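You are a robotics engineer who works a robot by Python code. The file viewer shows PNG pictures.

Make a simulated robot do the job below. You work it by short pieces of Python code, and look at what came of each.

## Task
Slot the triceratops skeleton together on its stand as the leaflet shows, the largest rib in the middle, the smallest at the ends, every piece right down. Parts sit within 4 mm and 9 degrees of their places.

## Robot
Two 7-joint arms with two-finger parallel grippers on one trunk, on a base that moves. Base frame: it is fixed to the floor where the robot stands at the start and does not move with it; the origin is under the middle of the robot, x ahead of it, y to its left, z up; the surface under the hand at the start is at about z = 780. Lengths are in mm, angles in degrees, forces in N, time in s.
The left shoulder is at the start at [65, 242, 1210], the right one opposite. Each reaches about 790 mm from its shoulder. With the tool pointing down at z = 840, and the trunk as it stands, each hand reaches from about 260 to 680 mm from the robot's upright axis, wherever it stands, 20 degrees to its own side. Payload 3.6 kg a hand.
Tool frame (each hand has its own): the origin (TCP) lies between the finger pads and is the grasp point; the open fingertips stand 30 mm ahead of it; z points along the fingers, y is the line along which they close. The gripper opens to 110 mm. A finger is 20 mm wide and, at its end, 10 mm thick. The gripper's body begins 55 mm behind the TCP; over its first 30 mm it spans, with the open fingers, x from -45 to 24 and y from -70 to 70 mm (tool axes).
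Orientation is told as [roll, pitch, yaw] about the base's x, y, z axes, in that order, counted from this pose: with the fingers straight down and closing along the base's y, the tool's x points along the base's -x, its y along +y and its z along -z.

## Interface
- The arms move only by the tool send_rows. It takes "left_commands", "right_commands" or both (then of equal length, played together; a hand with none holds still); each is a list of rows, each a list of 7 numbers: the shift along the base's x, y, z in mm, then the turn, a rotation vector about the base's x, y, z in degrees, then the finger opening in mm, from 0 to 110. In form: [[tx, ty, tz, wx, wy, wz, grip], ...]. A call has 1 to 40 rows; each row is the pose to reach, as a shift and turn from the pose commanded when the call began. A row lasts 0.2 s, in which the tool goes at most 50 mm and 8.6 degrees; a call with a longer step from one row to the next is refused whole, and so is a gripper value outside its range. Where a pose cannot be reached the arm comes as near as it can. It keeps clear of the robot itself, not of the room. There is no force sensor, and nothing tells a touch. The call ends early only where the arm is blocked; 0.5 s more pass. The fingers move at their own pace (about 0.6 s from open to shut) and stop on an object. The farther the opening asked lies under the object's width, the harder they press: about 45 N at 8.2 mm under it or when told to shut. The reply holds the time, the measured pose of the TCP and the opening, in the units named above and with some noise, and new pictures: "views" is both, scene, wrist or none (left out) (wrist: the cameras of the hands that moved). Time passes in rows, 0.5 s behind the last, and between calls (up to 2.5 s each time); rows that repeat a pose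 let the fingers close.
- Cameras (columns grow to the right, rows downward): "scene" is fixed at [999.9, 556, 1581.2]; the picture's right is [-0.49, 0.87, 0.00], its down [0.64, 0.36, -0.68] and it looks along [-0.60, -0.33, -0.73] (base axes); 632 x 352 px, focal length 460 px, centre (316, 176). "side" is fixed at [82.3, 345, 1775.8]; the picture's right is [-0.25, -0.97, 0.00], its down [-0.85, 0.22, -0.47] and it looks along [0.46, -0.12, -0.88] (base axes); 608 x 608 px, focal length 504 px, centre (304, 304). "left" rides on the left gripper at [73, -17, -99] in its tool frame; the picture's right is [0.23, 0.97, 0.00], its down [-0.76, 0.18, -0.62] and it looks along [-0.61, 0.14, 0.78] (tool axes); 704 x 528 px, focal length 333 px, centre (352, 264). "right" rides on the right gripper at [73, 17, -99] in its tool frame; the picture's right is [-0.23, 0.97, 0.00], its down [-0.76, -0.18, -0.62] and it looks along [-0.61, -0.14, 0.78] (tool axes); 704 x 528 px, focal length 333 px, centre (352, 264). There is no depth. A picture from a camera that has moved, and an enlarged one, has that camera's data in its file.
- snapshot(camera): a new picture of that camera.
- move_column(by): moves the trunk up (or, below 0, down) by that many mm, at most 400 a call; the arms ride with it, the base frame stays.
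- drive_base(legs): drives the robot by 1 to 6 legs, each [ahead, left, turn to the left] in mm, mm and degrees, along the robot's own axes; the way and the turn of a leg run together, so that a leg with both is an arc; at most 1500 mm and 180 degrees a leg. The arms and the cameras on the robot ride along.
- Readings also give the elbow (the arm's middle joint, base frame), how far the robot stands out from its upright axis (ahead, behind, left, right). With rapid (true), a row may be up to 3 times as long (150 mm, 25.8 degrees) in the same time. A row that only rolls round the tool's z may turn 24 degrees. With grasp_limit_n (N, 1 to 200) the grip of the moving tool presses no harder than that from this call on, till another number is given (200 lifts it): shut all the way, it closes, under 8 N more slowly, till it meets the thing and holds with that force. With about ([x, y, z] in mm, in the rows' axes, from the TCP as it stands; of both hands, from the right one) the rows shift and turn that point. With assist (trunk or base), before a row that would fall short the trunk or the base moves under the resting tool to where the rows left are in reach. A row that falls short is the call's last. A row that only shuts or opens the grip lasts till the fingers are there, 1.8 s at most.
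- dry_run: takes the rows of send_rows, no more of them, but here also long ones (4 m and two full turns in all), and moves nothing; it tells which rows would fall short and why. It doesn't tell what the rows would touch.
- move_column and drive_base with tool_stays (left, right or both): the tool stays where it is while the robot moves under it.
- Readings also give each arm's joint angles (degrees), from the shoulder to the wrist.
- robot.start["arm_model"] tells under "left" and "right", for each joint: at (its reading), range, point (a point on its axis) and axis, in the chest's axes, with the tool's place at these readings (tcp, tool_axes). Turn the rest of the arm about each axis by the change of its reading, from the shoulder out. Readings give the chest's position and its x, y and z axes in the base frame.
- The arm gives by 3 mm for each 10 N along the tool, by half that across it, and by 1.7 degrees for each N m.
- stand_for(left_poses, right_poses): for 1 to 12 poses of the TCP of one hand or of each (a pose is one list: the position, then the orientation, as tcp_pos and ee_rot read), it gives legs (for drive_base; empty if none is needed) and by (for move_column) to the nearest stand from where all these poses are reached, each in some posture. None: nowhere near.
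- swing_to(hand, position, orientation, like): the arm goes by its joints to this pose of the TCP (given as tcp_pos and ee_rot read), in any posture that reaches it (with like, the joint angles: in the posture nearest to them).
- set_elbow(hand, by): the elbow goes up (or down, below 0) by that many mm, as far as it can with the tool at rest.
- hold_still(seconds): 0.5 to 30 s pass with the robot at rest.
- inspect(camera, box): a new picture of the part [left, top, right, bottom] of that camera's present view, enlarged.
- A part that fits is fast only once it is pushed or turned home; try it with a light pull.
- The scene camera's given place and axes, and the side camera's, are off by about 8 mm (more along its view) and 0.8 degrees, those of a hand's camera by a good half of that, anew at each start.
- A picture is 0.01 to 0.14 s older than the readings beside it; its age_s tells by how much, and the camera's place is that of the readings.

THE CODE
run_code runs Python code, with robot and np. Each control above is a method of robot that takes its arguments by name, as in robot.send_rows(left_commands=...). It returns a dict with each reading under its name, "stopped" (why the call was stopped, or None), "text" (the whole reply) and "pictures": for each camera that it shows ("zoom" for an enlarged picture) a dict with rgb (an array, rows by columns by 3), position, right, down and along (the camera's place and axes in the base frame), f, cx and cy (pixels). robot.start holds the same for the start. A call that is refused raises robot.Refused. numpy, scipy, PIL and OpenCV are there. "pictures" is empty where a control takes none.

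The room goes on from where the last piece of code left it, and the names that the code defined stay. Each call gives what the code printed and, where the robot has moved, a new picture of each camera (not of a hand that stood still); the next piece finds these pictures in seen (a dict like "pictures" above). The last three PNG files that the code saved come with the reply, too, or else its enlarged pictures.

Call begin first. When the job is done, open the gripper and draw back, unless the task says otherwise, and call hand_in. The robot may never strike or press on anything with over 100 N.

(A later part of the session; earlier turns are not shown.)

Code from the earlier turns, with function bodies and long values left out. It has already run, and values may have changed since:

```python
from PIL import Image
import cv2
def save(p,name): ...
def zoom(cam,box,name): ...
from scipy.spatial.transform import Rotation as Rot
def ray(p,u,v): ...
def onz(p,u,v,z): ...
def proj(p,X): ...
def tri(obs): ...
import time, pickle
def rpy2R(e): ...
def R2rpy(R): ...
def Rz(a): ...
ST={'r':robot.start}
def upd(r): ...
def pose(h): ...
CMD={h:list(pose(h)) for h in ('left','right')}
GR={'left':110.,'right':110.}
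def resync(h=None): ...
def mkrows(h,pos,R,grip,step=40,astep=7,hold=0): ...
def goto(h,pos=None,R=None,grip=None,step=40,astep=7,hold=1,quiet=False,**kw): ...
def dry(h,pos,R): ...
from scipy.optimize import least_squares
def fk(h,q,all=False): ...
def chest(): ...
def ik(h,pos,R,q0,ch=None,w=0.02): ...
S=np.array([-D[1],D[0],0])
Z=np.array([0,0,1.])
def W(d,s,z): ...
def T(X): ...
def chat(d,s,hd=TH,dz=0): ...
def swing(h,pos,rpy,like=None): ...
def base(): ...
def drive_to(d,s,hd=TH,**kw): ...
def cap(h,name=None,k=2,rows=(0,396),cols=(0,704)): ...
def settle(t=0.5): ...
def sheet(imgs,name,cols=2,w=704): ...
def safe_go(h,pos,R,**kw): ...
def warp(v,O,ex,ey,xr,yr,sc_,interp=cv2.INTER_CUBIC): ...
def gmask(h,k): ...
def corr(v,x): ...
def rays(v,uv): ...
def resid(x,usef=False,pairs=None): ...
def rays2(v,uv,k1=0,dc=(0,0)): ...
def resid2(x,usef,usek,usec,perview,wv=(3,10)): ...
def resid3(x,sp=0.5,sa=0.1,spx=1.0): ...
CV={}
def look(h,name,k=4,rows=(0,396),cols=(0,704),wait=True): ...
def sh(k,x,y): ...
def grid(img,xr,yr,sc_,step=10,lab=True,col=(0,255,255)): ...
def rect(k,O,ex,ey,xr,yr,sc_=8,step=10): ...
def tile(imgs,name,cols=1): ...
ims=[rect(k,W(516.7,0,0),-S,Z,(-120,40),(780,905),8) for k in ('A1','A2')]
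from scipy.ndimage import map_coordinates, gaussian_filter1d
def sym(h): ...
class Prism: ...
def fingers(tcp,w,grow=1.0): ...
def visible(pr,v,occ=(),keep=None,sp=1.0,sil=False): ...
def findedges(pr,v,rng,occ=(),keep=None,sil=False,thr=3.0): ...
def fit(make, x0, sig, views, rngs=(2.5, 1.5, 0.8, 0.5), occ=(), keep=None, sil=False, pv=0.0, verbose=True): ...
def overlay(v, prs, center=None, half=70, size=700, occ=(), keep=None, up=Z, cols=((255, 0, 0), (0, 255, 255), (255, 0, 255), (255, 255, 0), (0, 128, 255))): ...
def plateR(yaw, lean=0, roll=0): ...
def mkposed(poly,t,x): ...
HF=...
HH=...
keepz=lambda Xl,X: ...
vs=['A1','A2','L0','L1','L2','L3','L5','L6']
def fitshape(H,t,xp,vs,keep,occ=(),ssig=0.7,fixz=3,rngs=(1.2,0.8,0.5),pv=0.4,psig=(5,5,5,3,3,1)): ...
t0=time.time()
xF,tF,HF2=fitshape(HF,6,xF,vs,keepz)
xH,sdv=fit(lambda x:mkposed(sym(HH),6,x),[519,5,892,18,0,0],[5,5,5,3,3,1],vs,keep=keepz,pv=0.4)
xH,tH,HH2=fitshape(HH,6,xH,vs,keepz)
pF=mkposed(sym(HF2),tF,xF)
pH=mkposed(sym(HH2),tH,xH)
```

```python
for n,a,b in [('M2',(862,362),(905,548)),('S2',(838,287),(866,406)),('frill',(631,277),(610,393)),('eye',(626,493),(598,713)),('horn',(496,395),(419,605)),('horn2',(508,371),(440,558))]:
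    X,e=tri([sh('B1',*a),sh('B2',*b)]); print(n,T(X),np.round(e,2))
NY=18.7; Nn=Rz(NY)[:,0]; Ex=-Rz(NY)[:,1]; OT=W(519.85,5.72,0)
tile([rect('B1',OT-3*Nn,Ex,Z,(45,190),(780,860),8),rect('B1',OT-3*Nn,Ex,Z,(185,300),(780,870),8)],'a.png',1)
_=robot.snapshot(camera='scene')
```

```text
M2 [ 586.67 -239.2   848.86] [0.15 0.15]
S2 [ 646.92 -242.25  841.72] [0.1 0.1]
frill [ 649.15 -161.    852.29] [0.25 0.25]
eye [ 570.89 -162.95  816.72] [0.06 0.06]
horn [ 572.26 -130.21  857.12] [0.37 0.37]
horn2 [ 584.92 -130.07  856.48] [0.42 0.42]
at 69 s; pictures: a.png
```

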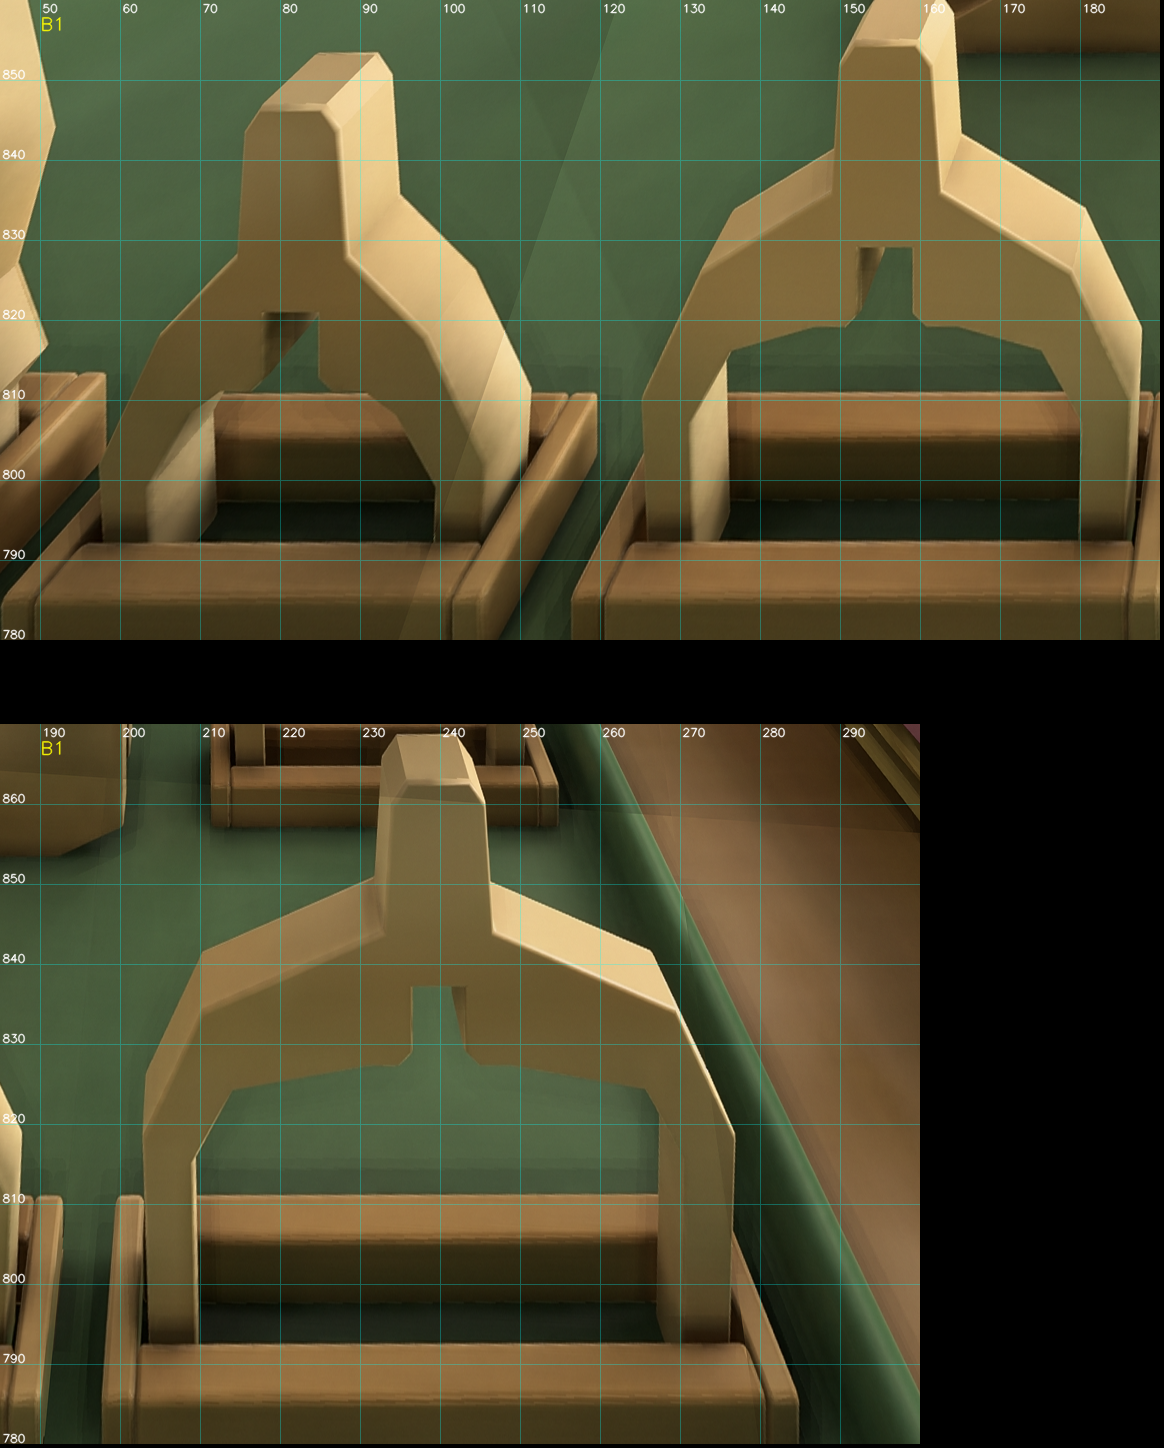

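```python
def ribH(w,h): return np.array([(0,0),(4,0),(6,-2.7),(7,-18.3),(w-7.2,-28),(w,-44),(w-.7,-h),(w-6,-h),(w-6,-47),(w-11,-38),(8,-35.2),(5,-35.2),(3.35,-33.5),(3.35,-25.3),(0,-25.3)])
RH={'S':ribH(24,62),'M':ribH(30.5,70),'L':ribH(37,78)}
def trayxy(x,n): return T(OT+x*Ex+n*Nn)[:2]
TR={}
vsR=['B1','B2','A2','R0','R1','R2','R3','R4','R5','R6','L6','L1']
init={'S1':[*trayxy(81.4,0),846.2],'M1':[*trayxy(155.6,0),854.2],'L':[*trayxy(239.8,0),862.3],'M2':[584,-242.5,854],'S2':[644,-246,846]}
keepr=lambda Xl,X: X[:,2]>802
for n,x0 in init.items():
    x,sdv=fit(lambda x:mkposed(sym(RH[n[0]]),6,x),[*x0,18.7,0,0],[5,5,5,3,3,1],vsR,rngs=(4,2.5,1.5,.8,.5),keep=keepr,pv=0.4,verbose=True); print(n,x); TR[n]=x
TR['F']=xF; TR['H']=xH
RP_={n:mkposed(sym(RH[n[0]]),6,TR[n]) for n in init}
tile([overlay(k,list(RP_.values()),W(570,-190,825),(130,90),750,keep=keepr) for k in ('B1','R2')],'a.png',2)
tile([rect('B2',OT+121*Nn,Ex,Z,(115,215),(780,870),8),rect('B2',OT+52*Nn,Ex,Z,(115,215),(780,870),8)],'b.png',2)
_=robot.snapshot(camera='scene')
```

```text
fit n ['169/196', '212/224', '182/197', '178/198', '39/44', '123/187', '199/220', '203/221', '183/215'] med 0.104 pv [[-0.7, 0.0, -0.1], [-0.0, -0.0, -0.0], [0.5, -0.1, 0.3], [0.1, -0.2, -0.1], [-0.1, -0.1, -0.0], [0.0, -0.0, -0.0], [0.1, 0.1, -0.0], [0.2, 0.0, -0.0], [-0.0, -0.0, -0.0], [0.0, 0.0, 0.0], [-0.0, -0.0, 0.0], [-0.1, 0.2, -0.0]]
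S1 [519.01 -74.09 844.48  18.71  -0.05  -0.06]
fit n ['243/281', '233/269', '255/288', '237/280', '71/76', '212/254', '221/264', '245/294', '254/292', '225/263'] med 0.099 pv [[-0.5, 0.0, -0.3], [0.0, -0.0, 0.0], [0.5, -0.3, 0.4], [0.1, -0.1, -0.0], [-0.2, 0.0, -0.0], [0.1, 0.0, 0.0], [0.1, -0.0, -0.0], [0.1, -0.1, -0.0], [0.0, 0.0, -0.0], [-0.0, 0.1, 0.0], [-0.1, 0.1, 0.0], [-0.0, 0.1, -0.0]]
M1 [ 517.9  -149.3   852.69   18.7    -0.02    0.04]
fit n ['307/383', '305/359', '321/383', '222/248', '270/374', '266/328', '229/283', '39/40', '303/363', '34/34', '293/350'] med 0.107 pv [[-0.3, -0.1, -0.4], [0.0, -0.0, 0.0], [0.4, -0.4, 0.6], [0.1, -0.0, -0.1], [-0.2, 0.2, -0.1], [-0.1, 0.2, -0.0], [-0.1, 0.2, 0.1], [0.1, -0.1, 0.0], [-0.2, 0.2, -0.2], [0.1, 0.0, -0.0], [0.2, -0.2, 0.2], [-0.0, 0.0, -0.0]]
L [ 516.77 -234.41  860.74   18.63    0.07    0.07]
fit n ['254/300', '259/295', '19/33', '235/307', '253/295', '254/290', '256/265', '264/290', '222/281', '227/280', '128/148', '224/271'] med 0.104 pv [[-0.2, -0.1, -0.2], [-0.5, 0.1, -0.4], [-0.0, -0.4, 0.2], [0.1, 0.1, 0.1], [-0.0, 0.1, 0.0], [0.0, 0.0, -0.0], [-0.0, -0.1, 0.0], [0.1, -0.1, 0.1], [0.1, 0.1, 0.1], [0.1, 0.1, 0.1], [0.1, 0.0, 0.1], [0.1, 0.0, 0.1]]
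M2 [ 581.82 -242.37  852.9    18.68    0.11    0.12]
fit n ['192/230', '205/229', '176/246', '192/230', '195/225', '179/200', '200/225', '163/214', '170/214', '107/120', '136/163'] med 0.098 pv [[-0.0, -0.1, -0.1], [-0.3, -0.1, -0.4], [-0.0, -0.0, -0.0], [0.2, 0.0, 0.1], [0.1, 0.0, 0.1], [0.0, 0.0, 0.0], [-0.2, 0.0, -0.0], [0.0, -0.0, 0.0], [0.0, 0.1, -0.0], [0.0, 0.1, -0.0], [0.1, -0.0, 0.1], [0.0, -0.1, 0.1]]
S2 [ 641.58 -246.2   845.2    18.66   -0.04    0.02]
at 69 s; pictures: a.png, b.png
```

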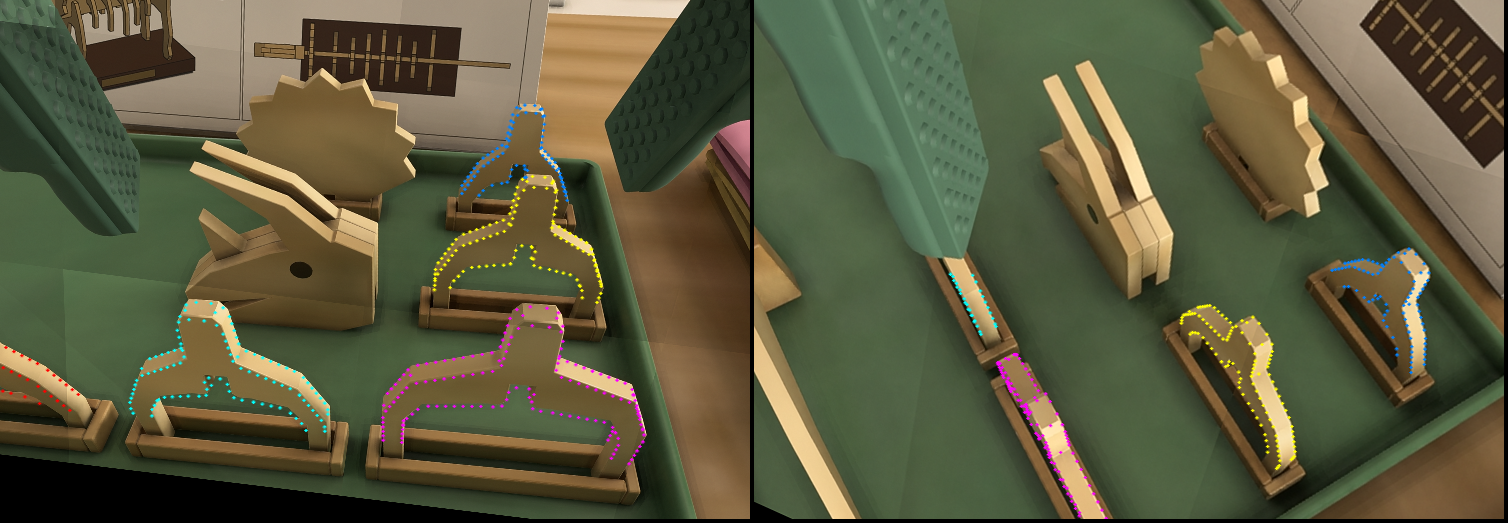

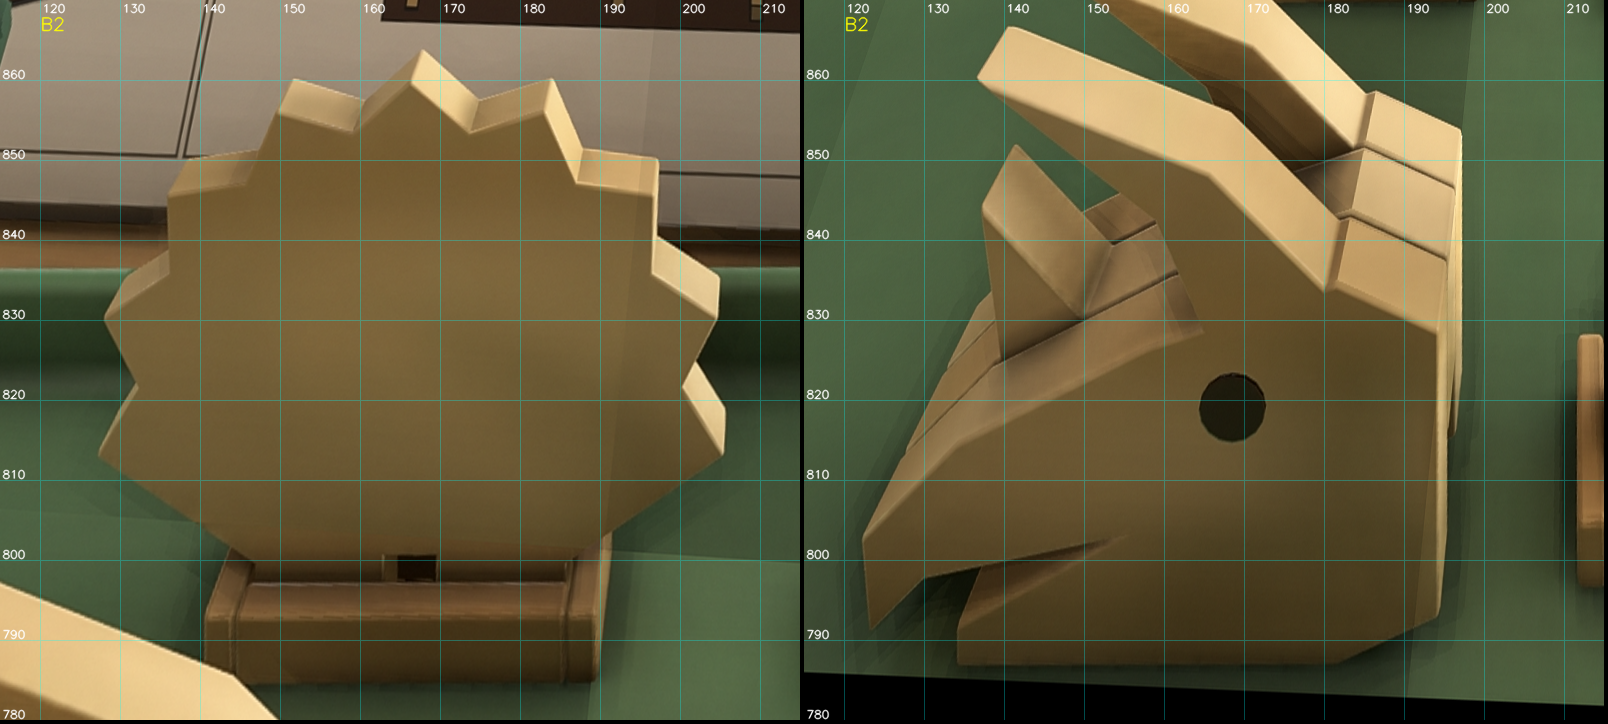

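```python
safe_go('right',W(540,-250,1020),[0,-10,35]); safe_go('right',W(480,-420,1060),[0,0,45])
drive_to(90,80)
safe_go('left',W(640,400,920),[0,0,35]); look('left','C1',k=4)
safe_go('left',W(660,440,900),[0,0,-30]); look('left','C2',k=4)
safe_go('left',W(620,380,900),[0,-20,25]); look('left','C3',k=4)
sheet([CV[k]['rgb'][:1584][::-1,::-1] for k in ('C1','C2','C3')],'a.png',cols=1,w=1408)
```

```text
right [ 592.1  -55.  1019.7] [ -0.1 -10.   35.1] w 109.9 err [-0.38  0.4  -0.3 ] [-0.08 -0.06  0.08] q [88.3, 23.0, -80.0, 106.8, 113.5, -116.2, 104.9]
right [ 593.4 -236.4 1059. ] [-0.1  0.1 45.2] w 109.9 err [ 0.73 -0.72 -1.  ] [-0.14 -0.    0.2 ] q [91.7, 53.4, -75.6, 123.4, 136.5, -124.6, 87.9]
base [87.76 81.27  0.  ] 19.4 None L [ 508.92  383.84 1019.4 ] [0.2, -0.1, 10.0] R [ 488.67 -137.08 1060.3 ]
left [470.3 587.3 920.6] [ 0.2  0.2 35. ] w 109.9 err [ 0.53 -3.39  0.6 ] [ 0.05  0.28 -0.  ] q [67.0, 42.0, -58.7, 78.4, 105.6, -116.8, 83.9]
left [476.7 634.4 900.9] [ -0.1  -0.2 -30.1] w 109.9 err [ 1.43 -0.67  0.9 ] [-0.19 -0.12 -0.1 ] q [63.6, 39.0, -50.1, 67.3, 98.8, -116.0, 6.9]
left [459.1 563.3 900.7] [ -0.1 -20.   25.1] w 109.9 err [ 1.51 -1.86  0.7 ] [-0.09 -0.04  0.07] q [50.2, 48.0, -49.7, 101.7, 77.8, -100.2, 77.4]
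at 82 s; pictures: scene, right, left, side
```

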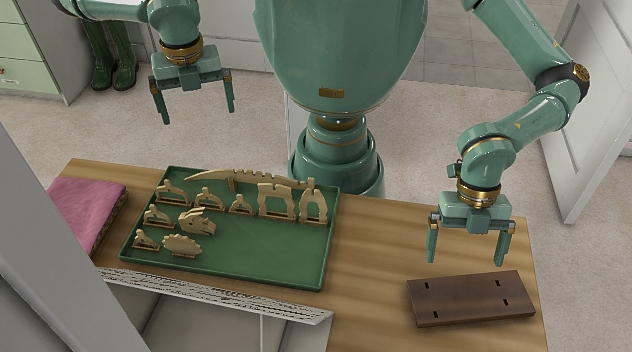

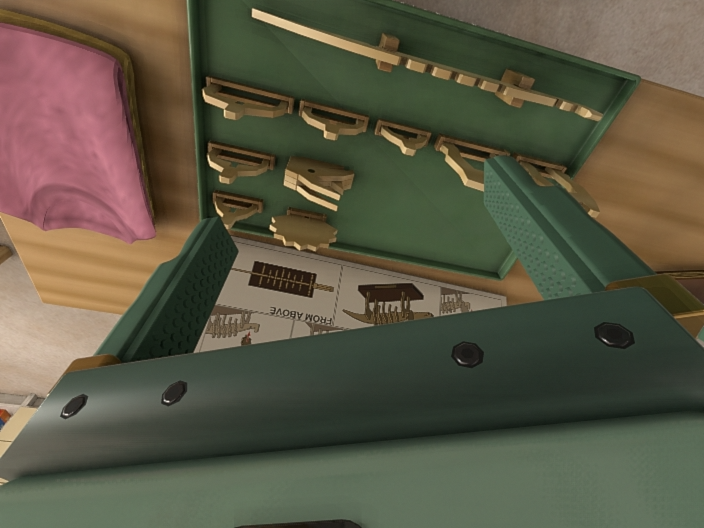

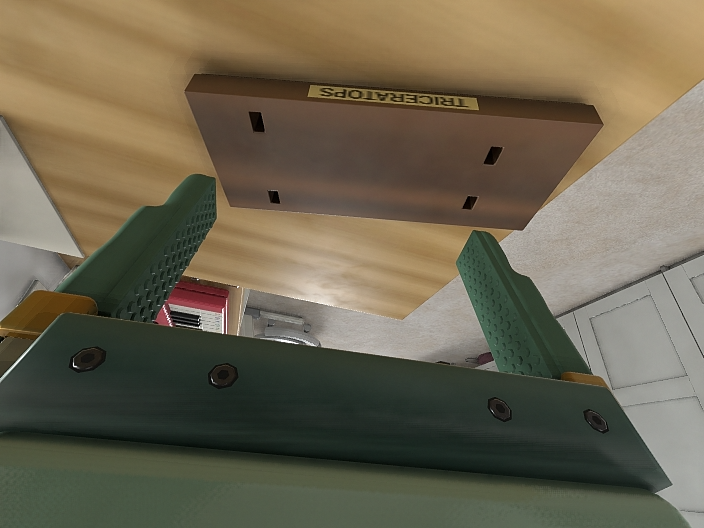

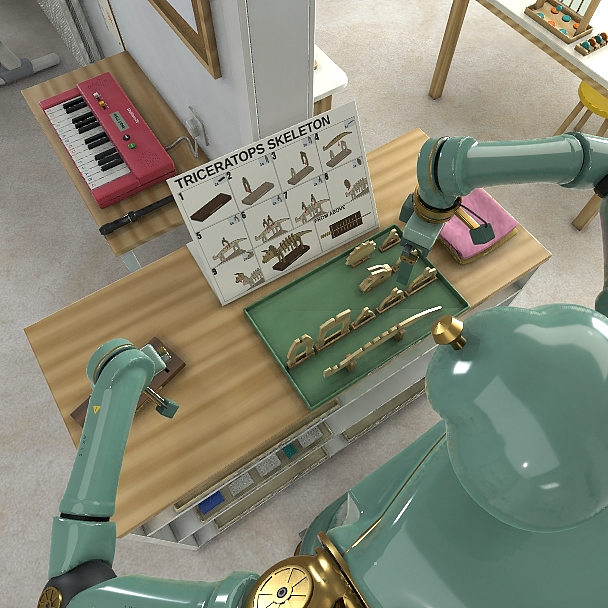

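```python
X,e=tri([(CV['C3'],4*256,4*121),(CV['C1'],*proj(CV['C1'],[509,524,803])[0])]); 
SY=35.4; Ax=Rz(SY)[:,1]; Ay=Rz(SY)[:,0]  # Ax: toward head, Ay: away from robot
OS=np.array([493.6,597.1,0])
tile([rect(k,OS+803*Z,-Ax,Ay,(-130,130),(-55,55),5.5) for k in ('C1','C2','C3')],'a.png',1)
```

```text
at 82 s; pictures: a.png
```

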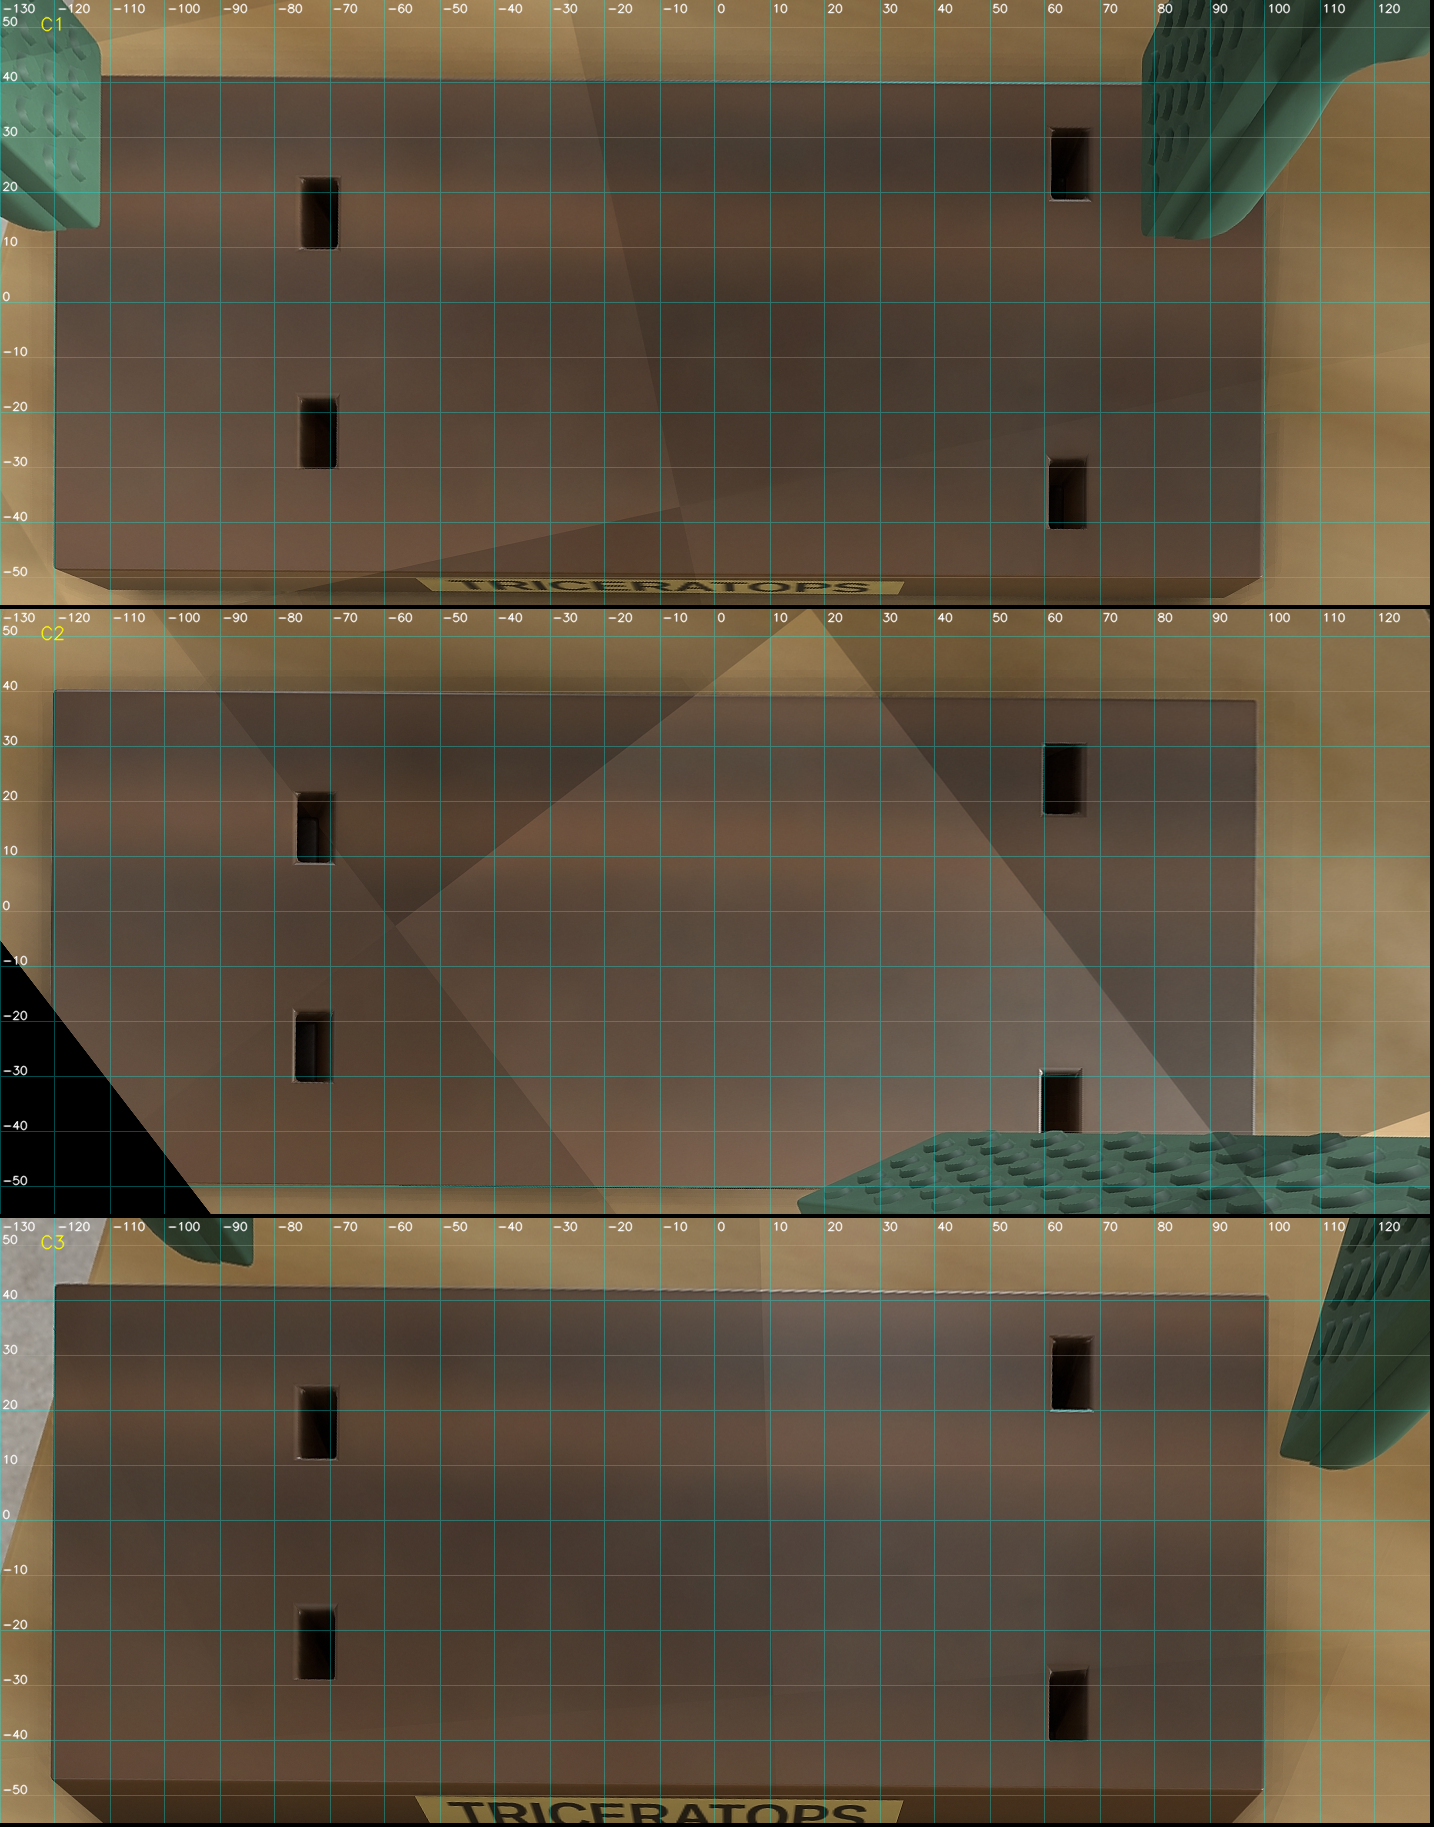

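```python
RX90=np.array([[1,0,0],[0,0,-1],[0,1,0.]]).T  # local (x,y,z)->(x, z, -y)
RFL=np.array([[1,0,0],[0,0,1],[0,-1,0.]])     # plate local x->x, z->y, y->-z
def rct(cx,cy,w,h): return [(cx-w/2,cy-h/2),(cx+w/2,cy-h/2),(cx+w/2,cy+h/2),(cx-w/2,cy+h/2)]
SG=[48.,220.,90.,136.,20.,30.,6.9,12.9]
def standm(p,R,g=None):
    g=SG if g is None else g; Rr=R@RFL
    out=[Prism(rct(g[1]/2-g[0],0,g[1],g[2]),0.002,p,Rr)]
    for cx,cy in ((0,g[4]),(0,-g[4]),(g[3],g[5]),(g[3],-g[5])): out.append(Prism(rct(cx,cy,g[6],g[7]),0.002,p,Rr))
    return out
def mkstand(x,g=None): return standm(W(*x[:3]),plateR(*x[3:6]),g)
x0=[*T(OS+72*Ax-4*Ay)[:2],804.5,35,0,0]
xS,sdv=fit(lambda x:mkstand(x[:6],x[6:]),np.r_[x0,SG],[3,3,3,2,.3,.3]+[1]*8,['C1','C2','C3'],pv=0.5,sil=True); print(xS,sdv)
SG=list(xS[6:]); xS=xS[:6]
tile([overlay(k,mkstand(xS),W(*xS[:3]),(40,30),500) for k in ('C1','C2','C3')],'a.png',3)
```

```text
fit n ['514/514', '455/456', '393/394'] med 0.022 pv [[-0.3, 0.1, 0.3], [1.1, -0.1, 0.4], [-0.9, 0.0, -0.7]]
[640.84 466.13 803.5   35.02   0.05   0.2   47.99 219.34  89.49 136.    20.    30.     6.9   12.9 ] [0.43 0.99 0.61 0.03 0.11 0.07 0.95 0.62 0.26 1.   1.   1.   1.   1.  ]
at 82 s; pictures: a.png
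```

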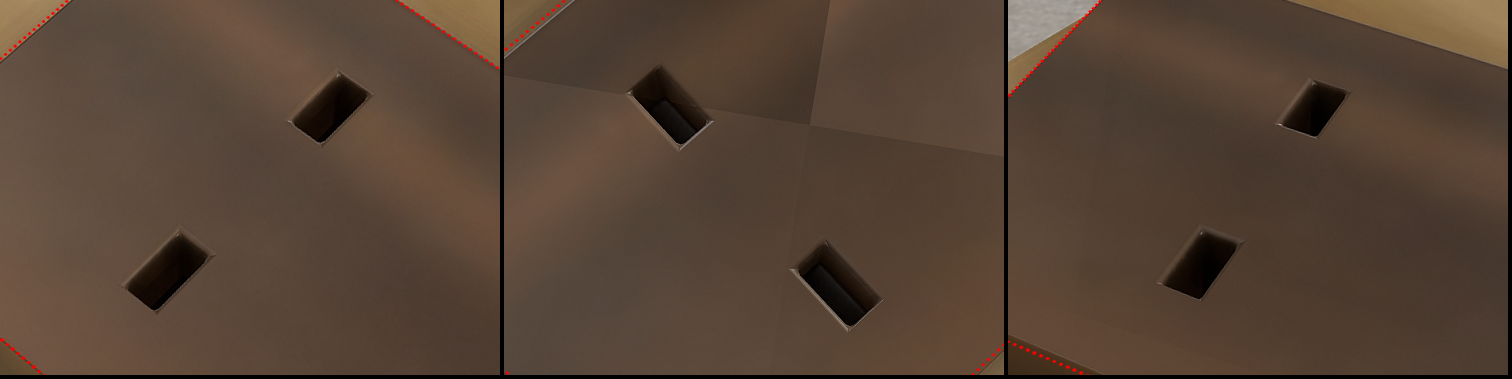

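```python
_ob=Prism.blocks
def _blocks(s,X,c):
    if s.t<0.5: return np.zeros(len(X),bool)
    return _ob(s,X,c)
Prism.blocks=_blocks
x,sdv=fit(lambda x:mkstand(x[:6],x[6:]),np.r_[xS,48,220,90,136,20,30,6.9,12.9],[3,3,3,2,.02,.02,1,.05,.05,1,1,1,1,1],['C1','C2','C3'],pv=0.5,sil=True); print(x)
SG=list(x[6:]); xS=x[:6]
def fine(h,pos,R=None,tol=0.25,n=3,grip=None,**kw):
    if R is None: R=pose(h)[1]
    R=np.array(R,float)
    if R.shape==(3,): R=rpy2R(R)
    pos=np.array(pos,float)
    for i in range(n):
        resync(h); p,Rm=pose(h); e=np.linalg.norm(p-pos); ea=np.linalg.norm(Rot.from_matrix(R@Rm.T).as_rotvec(degrees=True))
        if e<tol and ea<0.13 and (grip is None or grip==GR[h]): break
        goto(h,pos,R,grip=grip,quiet=True,**kw)
    p,Rm=pose(h); resync(h)
    print(h,'at',T(p),ST['r'][h+'_ee_rot'],'err',T(p-pos),'w',ST['r'][h+'_width'],'q',np.round(ST['r'][h+'_joint angles']))
def move(h,pos,R=None,**kw):
    resync(h)
    t=dry(h,pos,CMD[h][1] if R is None else R)
    if 'would fall short' in t: raise RuntimeError(t)
    return goto(h,pos,R,**kw)
def lookat(h,name,pts,k=4,margin=15,wait=True):
    if wait: settle()
    p,R=pose(h); v0=CAMREL[h]; vv=dict(position=p+R@v0[0],right=R@v0[1][:,0],down=R@v0[1][:,1],along=R@v0[1][:,2],f=332.9,cx=352,cy=264)
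    uv=proj(vv,np.array(pts)); lo=np.clip(uv.min(0)-margin,0,[690,390]).astype(int); hi=np.clip(uv.max(0)+margin,10,[704,396]).astype(int)
    return look(h,name,k,(int(lo[1]),int(hi[1])),(int(lo[0]),int(hi[0])),wait=False)
CAMREL={}
for h,ks in (('left',['A1','A2','C1','C2','C3']),('right',['B1','B2'])):
    o=[];Rs=[]
    for k in ks:
        v=CV[k]; p,R=v['tcp']; o.append(R.T@(v['position']-p)); Rs.append(R.T@np.array([v['right'],v['down'],v['along']]).T)
    CAMREL[h]=(np.mean(o,0),Rot.from_matrix(Rs).mean().as_matrix()); print(h,CAMREL[h][0])
PF=sym(HF2); PH=sym(HH2)
move('left',W(560,200,1000),[0,0,-30],grip=40)
move('left',W(*xF[:2],945),[0,0,-71.3]); fine('left',W(*xF[:2],945),[0,0,-71.3])
pF=mkposed(PF,5.9,xF)
v=lookat('left','g1',pF.w(pF.verts()))
x,sdv=fit(lambda x:mkposed(PF,5.9,x),xF,[3,3,3,.3,.1,.1],['g1'],keep=keepz); print(x,sdv,xF)
tile([overlay('g1',mkposed(PF,5.9,x),half=55,keep=keepz)],'a.png')
```

```text
fit n ['515/515', '31/32', '32/32', '27/32', '22/32', '433/456', '15/32', '20/32', '32/32', '10/18', '605/605', '30/32', '32/32', '31/31', '14/32'] med 0.048 pv [[-0.2, -0.0, 0.4], [1.2, 0.3, 0.4], [-1.0, -0.2, -0.7]]
[641.07 466.54 802.83  35.03   0.06   0.2   47.95 220.03  89.9  136.65  20.08  30.32   6.67  12.82]
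left [ 75.88 -14.49 -96.08]
right [ 67.84  17.79 -95.21]
left [ 460.2  377.1 1000.1] [  0.    0.  -30.2] w 39.4 err [-0.92  1.64  0.1 ] [-0.  -0.  -0.2] q [77.0, 28.5, -67.5, 102.1, 124.0, -133.4, 67.5]
left [462.4 254.8 944.7] [ -0.2   0.  -70.9] w 39.4 err [-0.05  0.08 -0.3 ] [-0.06  0.19  0.4 ] q [65.5, 9.1, -66.2, 96.2, 113.1, -139.8, 38.6]
left at [521.51  86.26 945.4 ] [0.2, -0.4, -71.5] err [0.56 0.53 0.4 ] w 39.4 q [  65.    9.  -66.   97.  112. -140.   38.]
fit n ['433/463'] med 0.052 
[520.22  85.31 892.06  18.69   0.08  -0.01] [0.07 0.28 0.59 0.09 0.06 0.09] [520.95  85.74 893.18  18.57   0.1   -0.05]
at 88 s; pictures: scene, left, side, a.png
```

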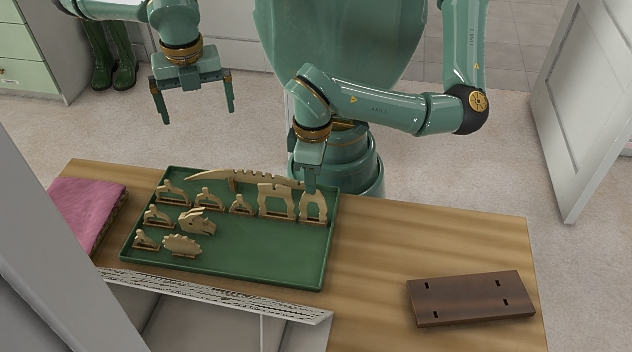

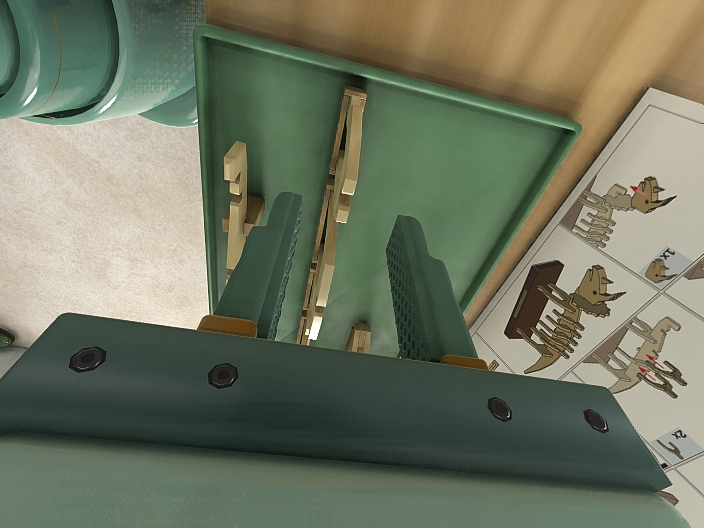

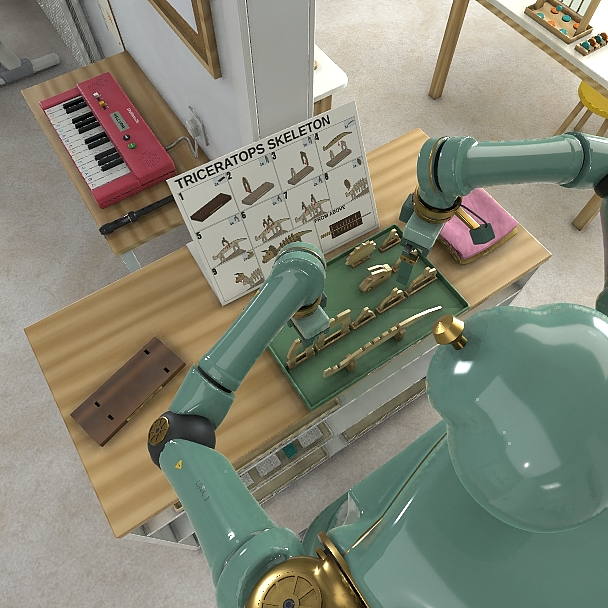

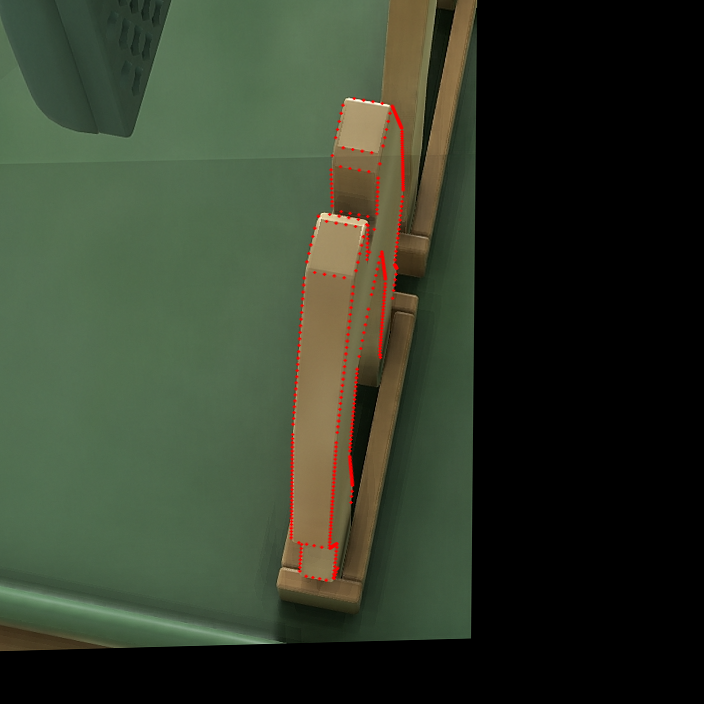

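```python
def nudge(h,dp=(0,0,0),rv=(0,0,0),grip=None,n=1,hold=1,**kw):
    if grip is None: grip=GR[h]
    rows=[list(map(float,np.r_[np.array(dp)*i/n,np.array(rv)*i/n,grip])) for i in range(1,n+1)]; rows+=[rows[-1]]*hold
    p0,R0_=pose(h)
    r=upd(robot.send_rows(**{h+'_commands':rows},views='none',**kw)); GR[h]=grip; resync(h)
    if r['stopped']: print('STOPPED',r['stopped'],r['text'])
    p,R=pose(h); return p-p0,Rot.from_matrix(R@R0_.T).as_rotvec(degrees=True)
def vischeck():
    v=lookat('left','g',pF.w(pF.verts()),k=2,wait=False)
    x_,_=fit(lambda y:mkposed(PF,5.9,np.r_[y,x[2:]]),x[:2],[3,3],['g'],keep=keepz,rngs=(1.5,.8,.5),verbose=False); return x_
print(vischeck())
for dp in [(0,0,0),(0,0,0),(1,0,0),(1,0,0),(-1,0,0),(-1,0,0),(0,1,0),(0,-1,0),(0,-1,0),(0,0,-1),(0,0,-5),(0,0,5)]:
    a,b=nudge('left',W(*dp)); print(dp,T(a),b,T(pose('left')[0]),vischeck())
```

```text
[520.26  85.22]
(0, 0, 0) [ 0.09 -0.03  0.  ] [0. 0. 0.] [521.67  86.42 945.2 ] [520.22  85.23]
(0, 0, 0) [0.  0.  0.1] [0. 0. 0.] [521.67  86.42 945.3 ] [520.3   85.25]
(1, 0, 0) [0. 0. 0.] [0. 0. 0.] [521.67  86.42 945.3 ] [520.32  85.26]
(1, 0, 0) [ 0.84 -0.62 -0.3 ] [0. 0. 0.] [522.51  85.8  945.  ] [519.41  85.74]
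(-1, 0, 0) [-0.05 -0.73  0.2 ] [0. 0. 0.] [522.47  85.08 945.2 ] [519.28  85.82]
(-1, 0, 0) [-2.12  0.01 -0.1 ] [0. 0. 0.] [520.35  85.08 945.1 ] [521.06  85.47]
(0, 1, 0) [-0.81  0.39  0.6 ] [0. 0. 0.] [519.53  85.48 945.7 ] [520.97  85.12]
(0, -1, 0) [0. 0. 0.] [0. 0. 0.] [519.53  85.48 945.7 ] [520.95  85.06]
(0, -1, 0) [ 0.69 -0.14  0.1 ] [0. 0. 0.] [520.23  85.34 945.8 ] [519.77  87.13]
(0, 0, -1) [ 0.24 -0.83 -0.5 ] [0. 0. 0.] [520.46  84.51 945.3 ] [520.56  84.52]
(0, 0, -5) [ 0.34 -0.23 -6.9 ] [0. 0. 0.] [520.81  84.29 938.4 ] [520.36  85.78]
(0, 0, 5) [-1.1   0.18  5.5 ] [0. 0. 0.] [519.7   84.46 943.9 ] [519.62  84.74]
at 95 s; pictures: scene, side, 306_zoom.png, 308_zoom.png, 310_zoom.png
```

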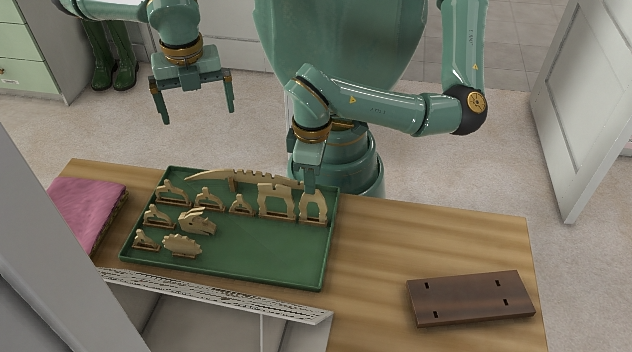

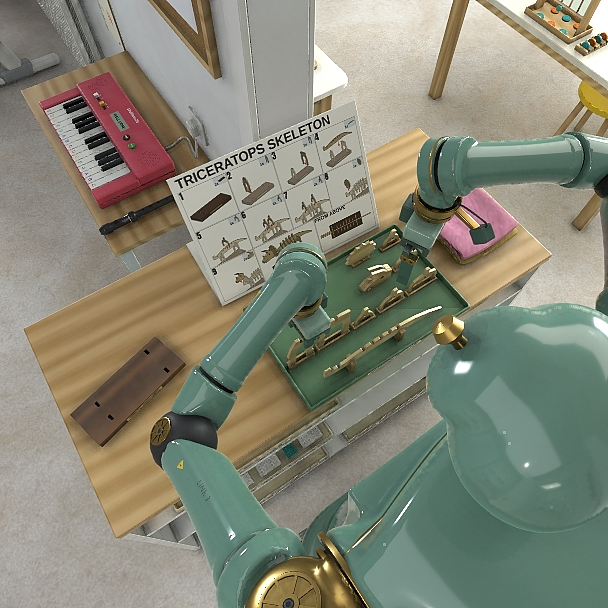

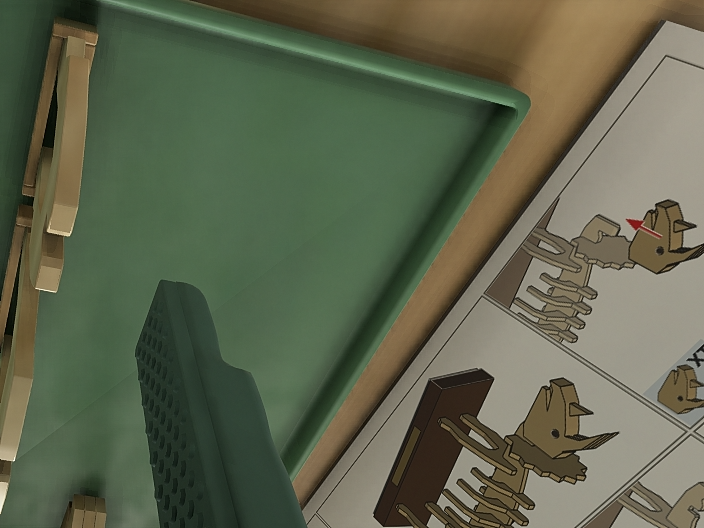

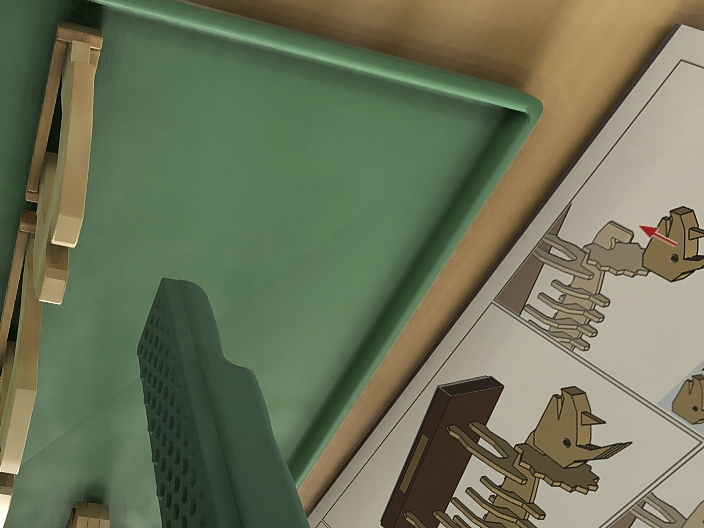

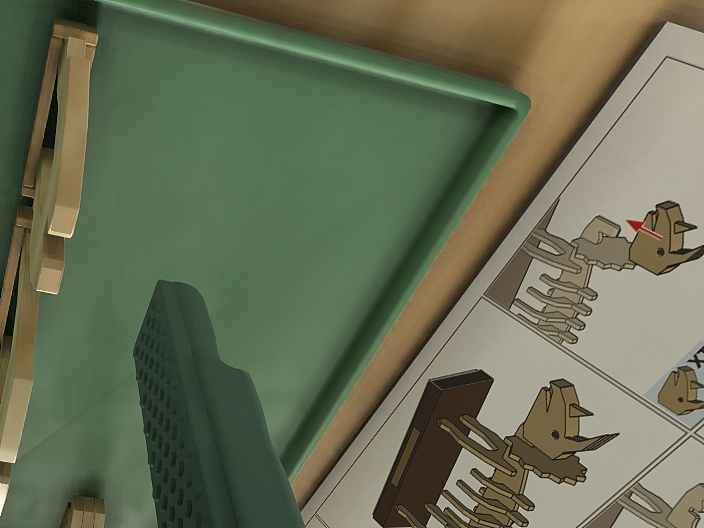

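```python
def relcheck():
    v=lookat('left','g',pF.w(pF.verts()),k=2,wait=False)
    x_,sd_=fit(lambda y:mkposed(PF,5.9,y),x,[3,3,3,1,1,1],['g'],keep=keepz,rngs=(2.5,1.5,.8,.5),verbose=False)
    pr=mkposed(PF,5.9,x_); tcpv=v['position']-v['tcp'][1]@CAMREL['left'][0]
    return pr.l(v['position'])[[1,0,2]]*[1,-1,1], T(tcpv), x_[3:]
cum=np.zeros(3)
print(relcheck())
for dp in [(0,0,0),(1,0,0),(1,0,0),(1,0,0),(1,0,0),(-1,0,0),(-1,0,0),(-1,0,0),(-1,0,0),(0,1,0),(0,1,0),(0,1,0),(0,-1,0),(0,-1,0),(0,-1,0)]:
    a,b=nudge('left',W(*dp),hold=3); cum+=dp; print(ST['r']['t'],cum,T(pose('left')[0]),ST['r']['left_ee_rot'],*relcheck(),ST['r']['left_joint angles'])
Image.fromarray(np.zeros((8,8,3),np.uint8)).save('a.png')
```

```text
(array([-16.57,  77.06, 146.8 ]), array([518.29,  85.02, 945.03]), array([18.48,  0.16,  0.36]))
96.1 [0. 0. 0.] [519.74  84.56 943.7 ] [0.2, -0.4, -71.4] [-16.38  77.02 146.6 ] [518.45  85.17 944.83] [18.49  0.15  0.32] [64.7, 9.0, -65.6, 96.8, 112.2, -140.1, 38.1]
97.0 [1. 0. 0.] [521.79  84.36 945.  ] [0.2, -0.4, -71.4] [-15.02  77.61 147.32] [520.57  84.85 943.42] [18.51  0.11  0.35] [64.8, 8.9, -65.5, 96.5, 112.2, -140.0, 37.8]
97.9 [2. 0. 0.] [522.17  84.23 944.5 ] [0.2, -0.4, -71.4] [-14.52  77.3  146.7 ] [521.04  84.68 942.92] [18.53  0.11  0.31] [64.7, 8.9, -65.4, 96.3, 112.0, -140.0, 37.7]
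98.8 [3. 0. 0.] [523.14  85.48 943.7 ] [0.2, -0.4, -71.4] [-13.29  76.84 148.83] [521.74  85.18 943.22] [18.56  0.2  -0.03] [64.9, 8.8, -65.3, 96.0, 112.0, -140.0, 37.4]
99.7 [4. 0. 0.] [523.17  85.57 943.6 ] [0.2, -0.4, -71.4] [-13.25  76.99 148.23] [521.73  85.18 943.12] [18.59  0.21  0.07] [64.8, 8.8, -65.3, 96.0, 112.0, -140.0, 37.4]
100.6 [3. 0. 0.] [523.03  84.56 944.9 ] [0.2, -0.4, -71.4] [-13.7   76.57 147.95] [521.47  84.43 943.13] [18.59  0.13  0.1 ] [64.8, 8.8, -65.4, 96.1, 111.9, -140.0, 37.5]
101.5 [2. 0. 0.] [523.44  84.84 944.3 ] [0.2, -0.4, -71.4] [-14.12  76.75 147.3 ] [520.92  84.09 943.63] [18.66  0.15  0.44] [64.9, 8.8, -65.5, 96.2, 112.1, -140.0, 37.6]
102.4 [1. 0. 0.] [521.81  83.82 945.1 ] [0.2, -0.4, -71.4] [-17.67  76.81 147.16] [521.29  85.12 943.53] [17.19  0.41  0.4 ] [64.9, 9.0, -65.6, 96.5, 112.2, -139.9, 37.9]
103.3 [0. 0. 0.] [519.88  85.57 944.  ] [0.2, -0.4, -71.4] [-16.61  77.5  147.32] [518.53  85.99 943.92] [18.61  0.04  0.16] [64.9, 9.2, -65.8, 96.9, 112.3, -139.9, 38.1]
104.2 [0. 1. 0.] [520.01  85.63 943.9 ] [0.2, -0.4, -71.4] [-16.53  77.76 147.49] [518.63  85.96 943.92] [18.61  0.06  0.21] [64.9, 9.2, -65.8, 96.9, 112.3, -139.9, 38.1]
105.1 [0. 2. 0.] [520.58  87.55 944.  ] [0.2, -0.4, -71.4] [-16.41  79.58 146.83] [519.93  87.84 944.13] [18.51  0.09  0.42] [64.8, 9.5, -65.7, 97.1, 112.3, -139.8, 38.0]
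106.0 [0. 3. 0.] [520.92  88.49 943.7 ] [0.2, -0.4, -71.4] [-16.08  80.18 147.38] [519.57  87.75 943.42] [18.66  0.1   0.26] [64.9, 9.6, -65.7, 97.2, 112.4, -139.8, 37.9]
106.9 [0. 2. 0.] [520.95  88.27 945.9 ] [0.2, -0.4, -71.4] [-16.31  78.98 146.86] [518.89  86.72 943.73] [18.62  0.1   0.34] [64.9, 9.4, -65.8, 97.0, 112.3, -139.8, 38.0]
107.8 [0. 1. 0.] [521.62  85.69 944.5 ] [0.2, -0.4, -71.4] [-15.76  78.16 147.51] [520.14  86.06 944.42] [18.63  0.07  0.33] [65.0, 9.2, -65.8, 96.8, 112.3, -139.8, 37.9]
108.7 [0. 0. 0.] [520.52  85.87 944.4 ] [0.2, -0.4, -71.4] [-16.33  77.71 146.94] [519.5   85.76 943.92] [18.63  0.08  0.3 ] [64.9, 9.2, -65.8, 96.8, 112.2, -139.7, 38.0]
at 109 s; pictures: scene, side, a.png
```

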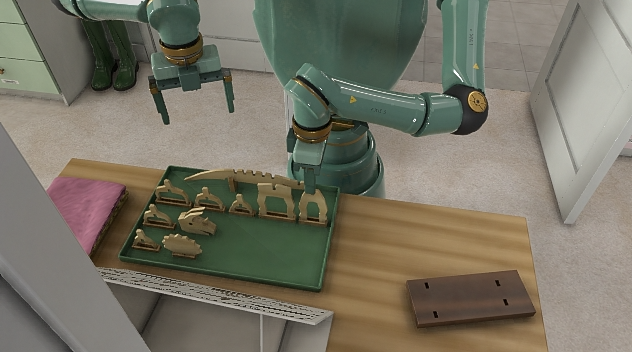

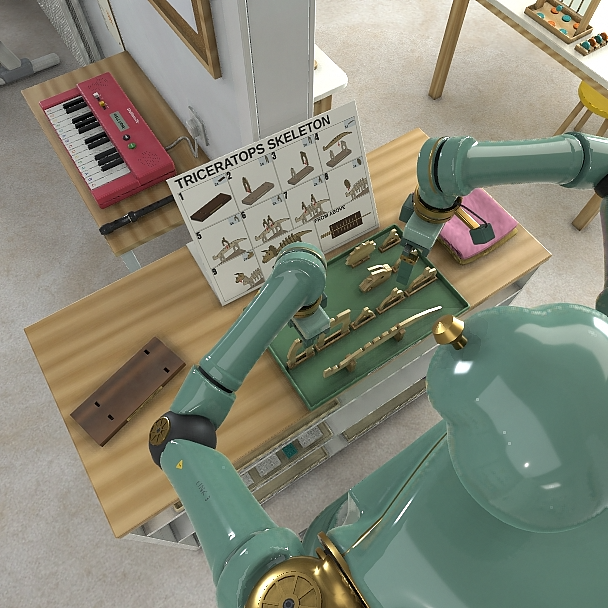

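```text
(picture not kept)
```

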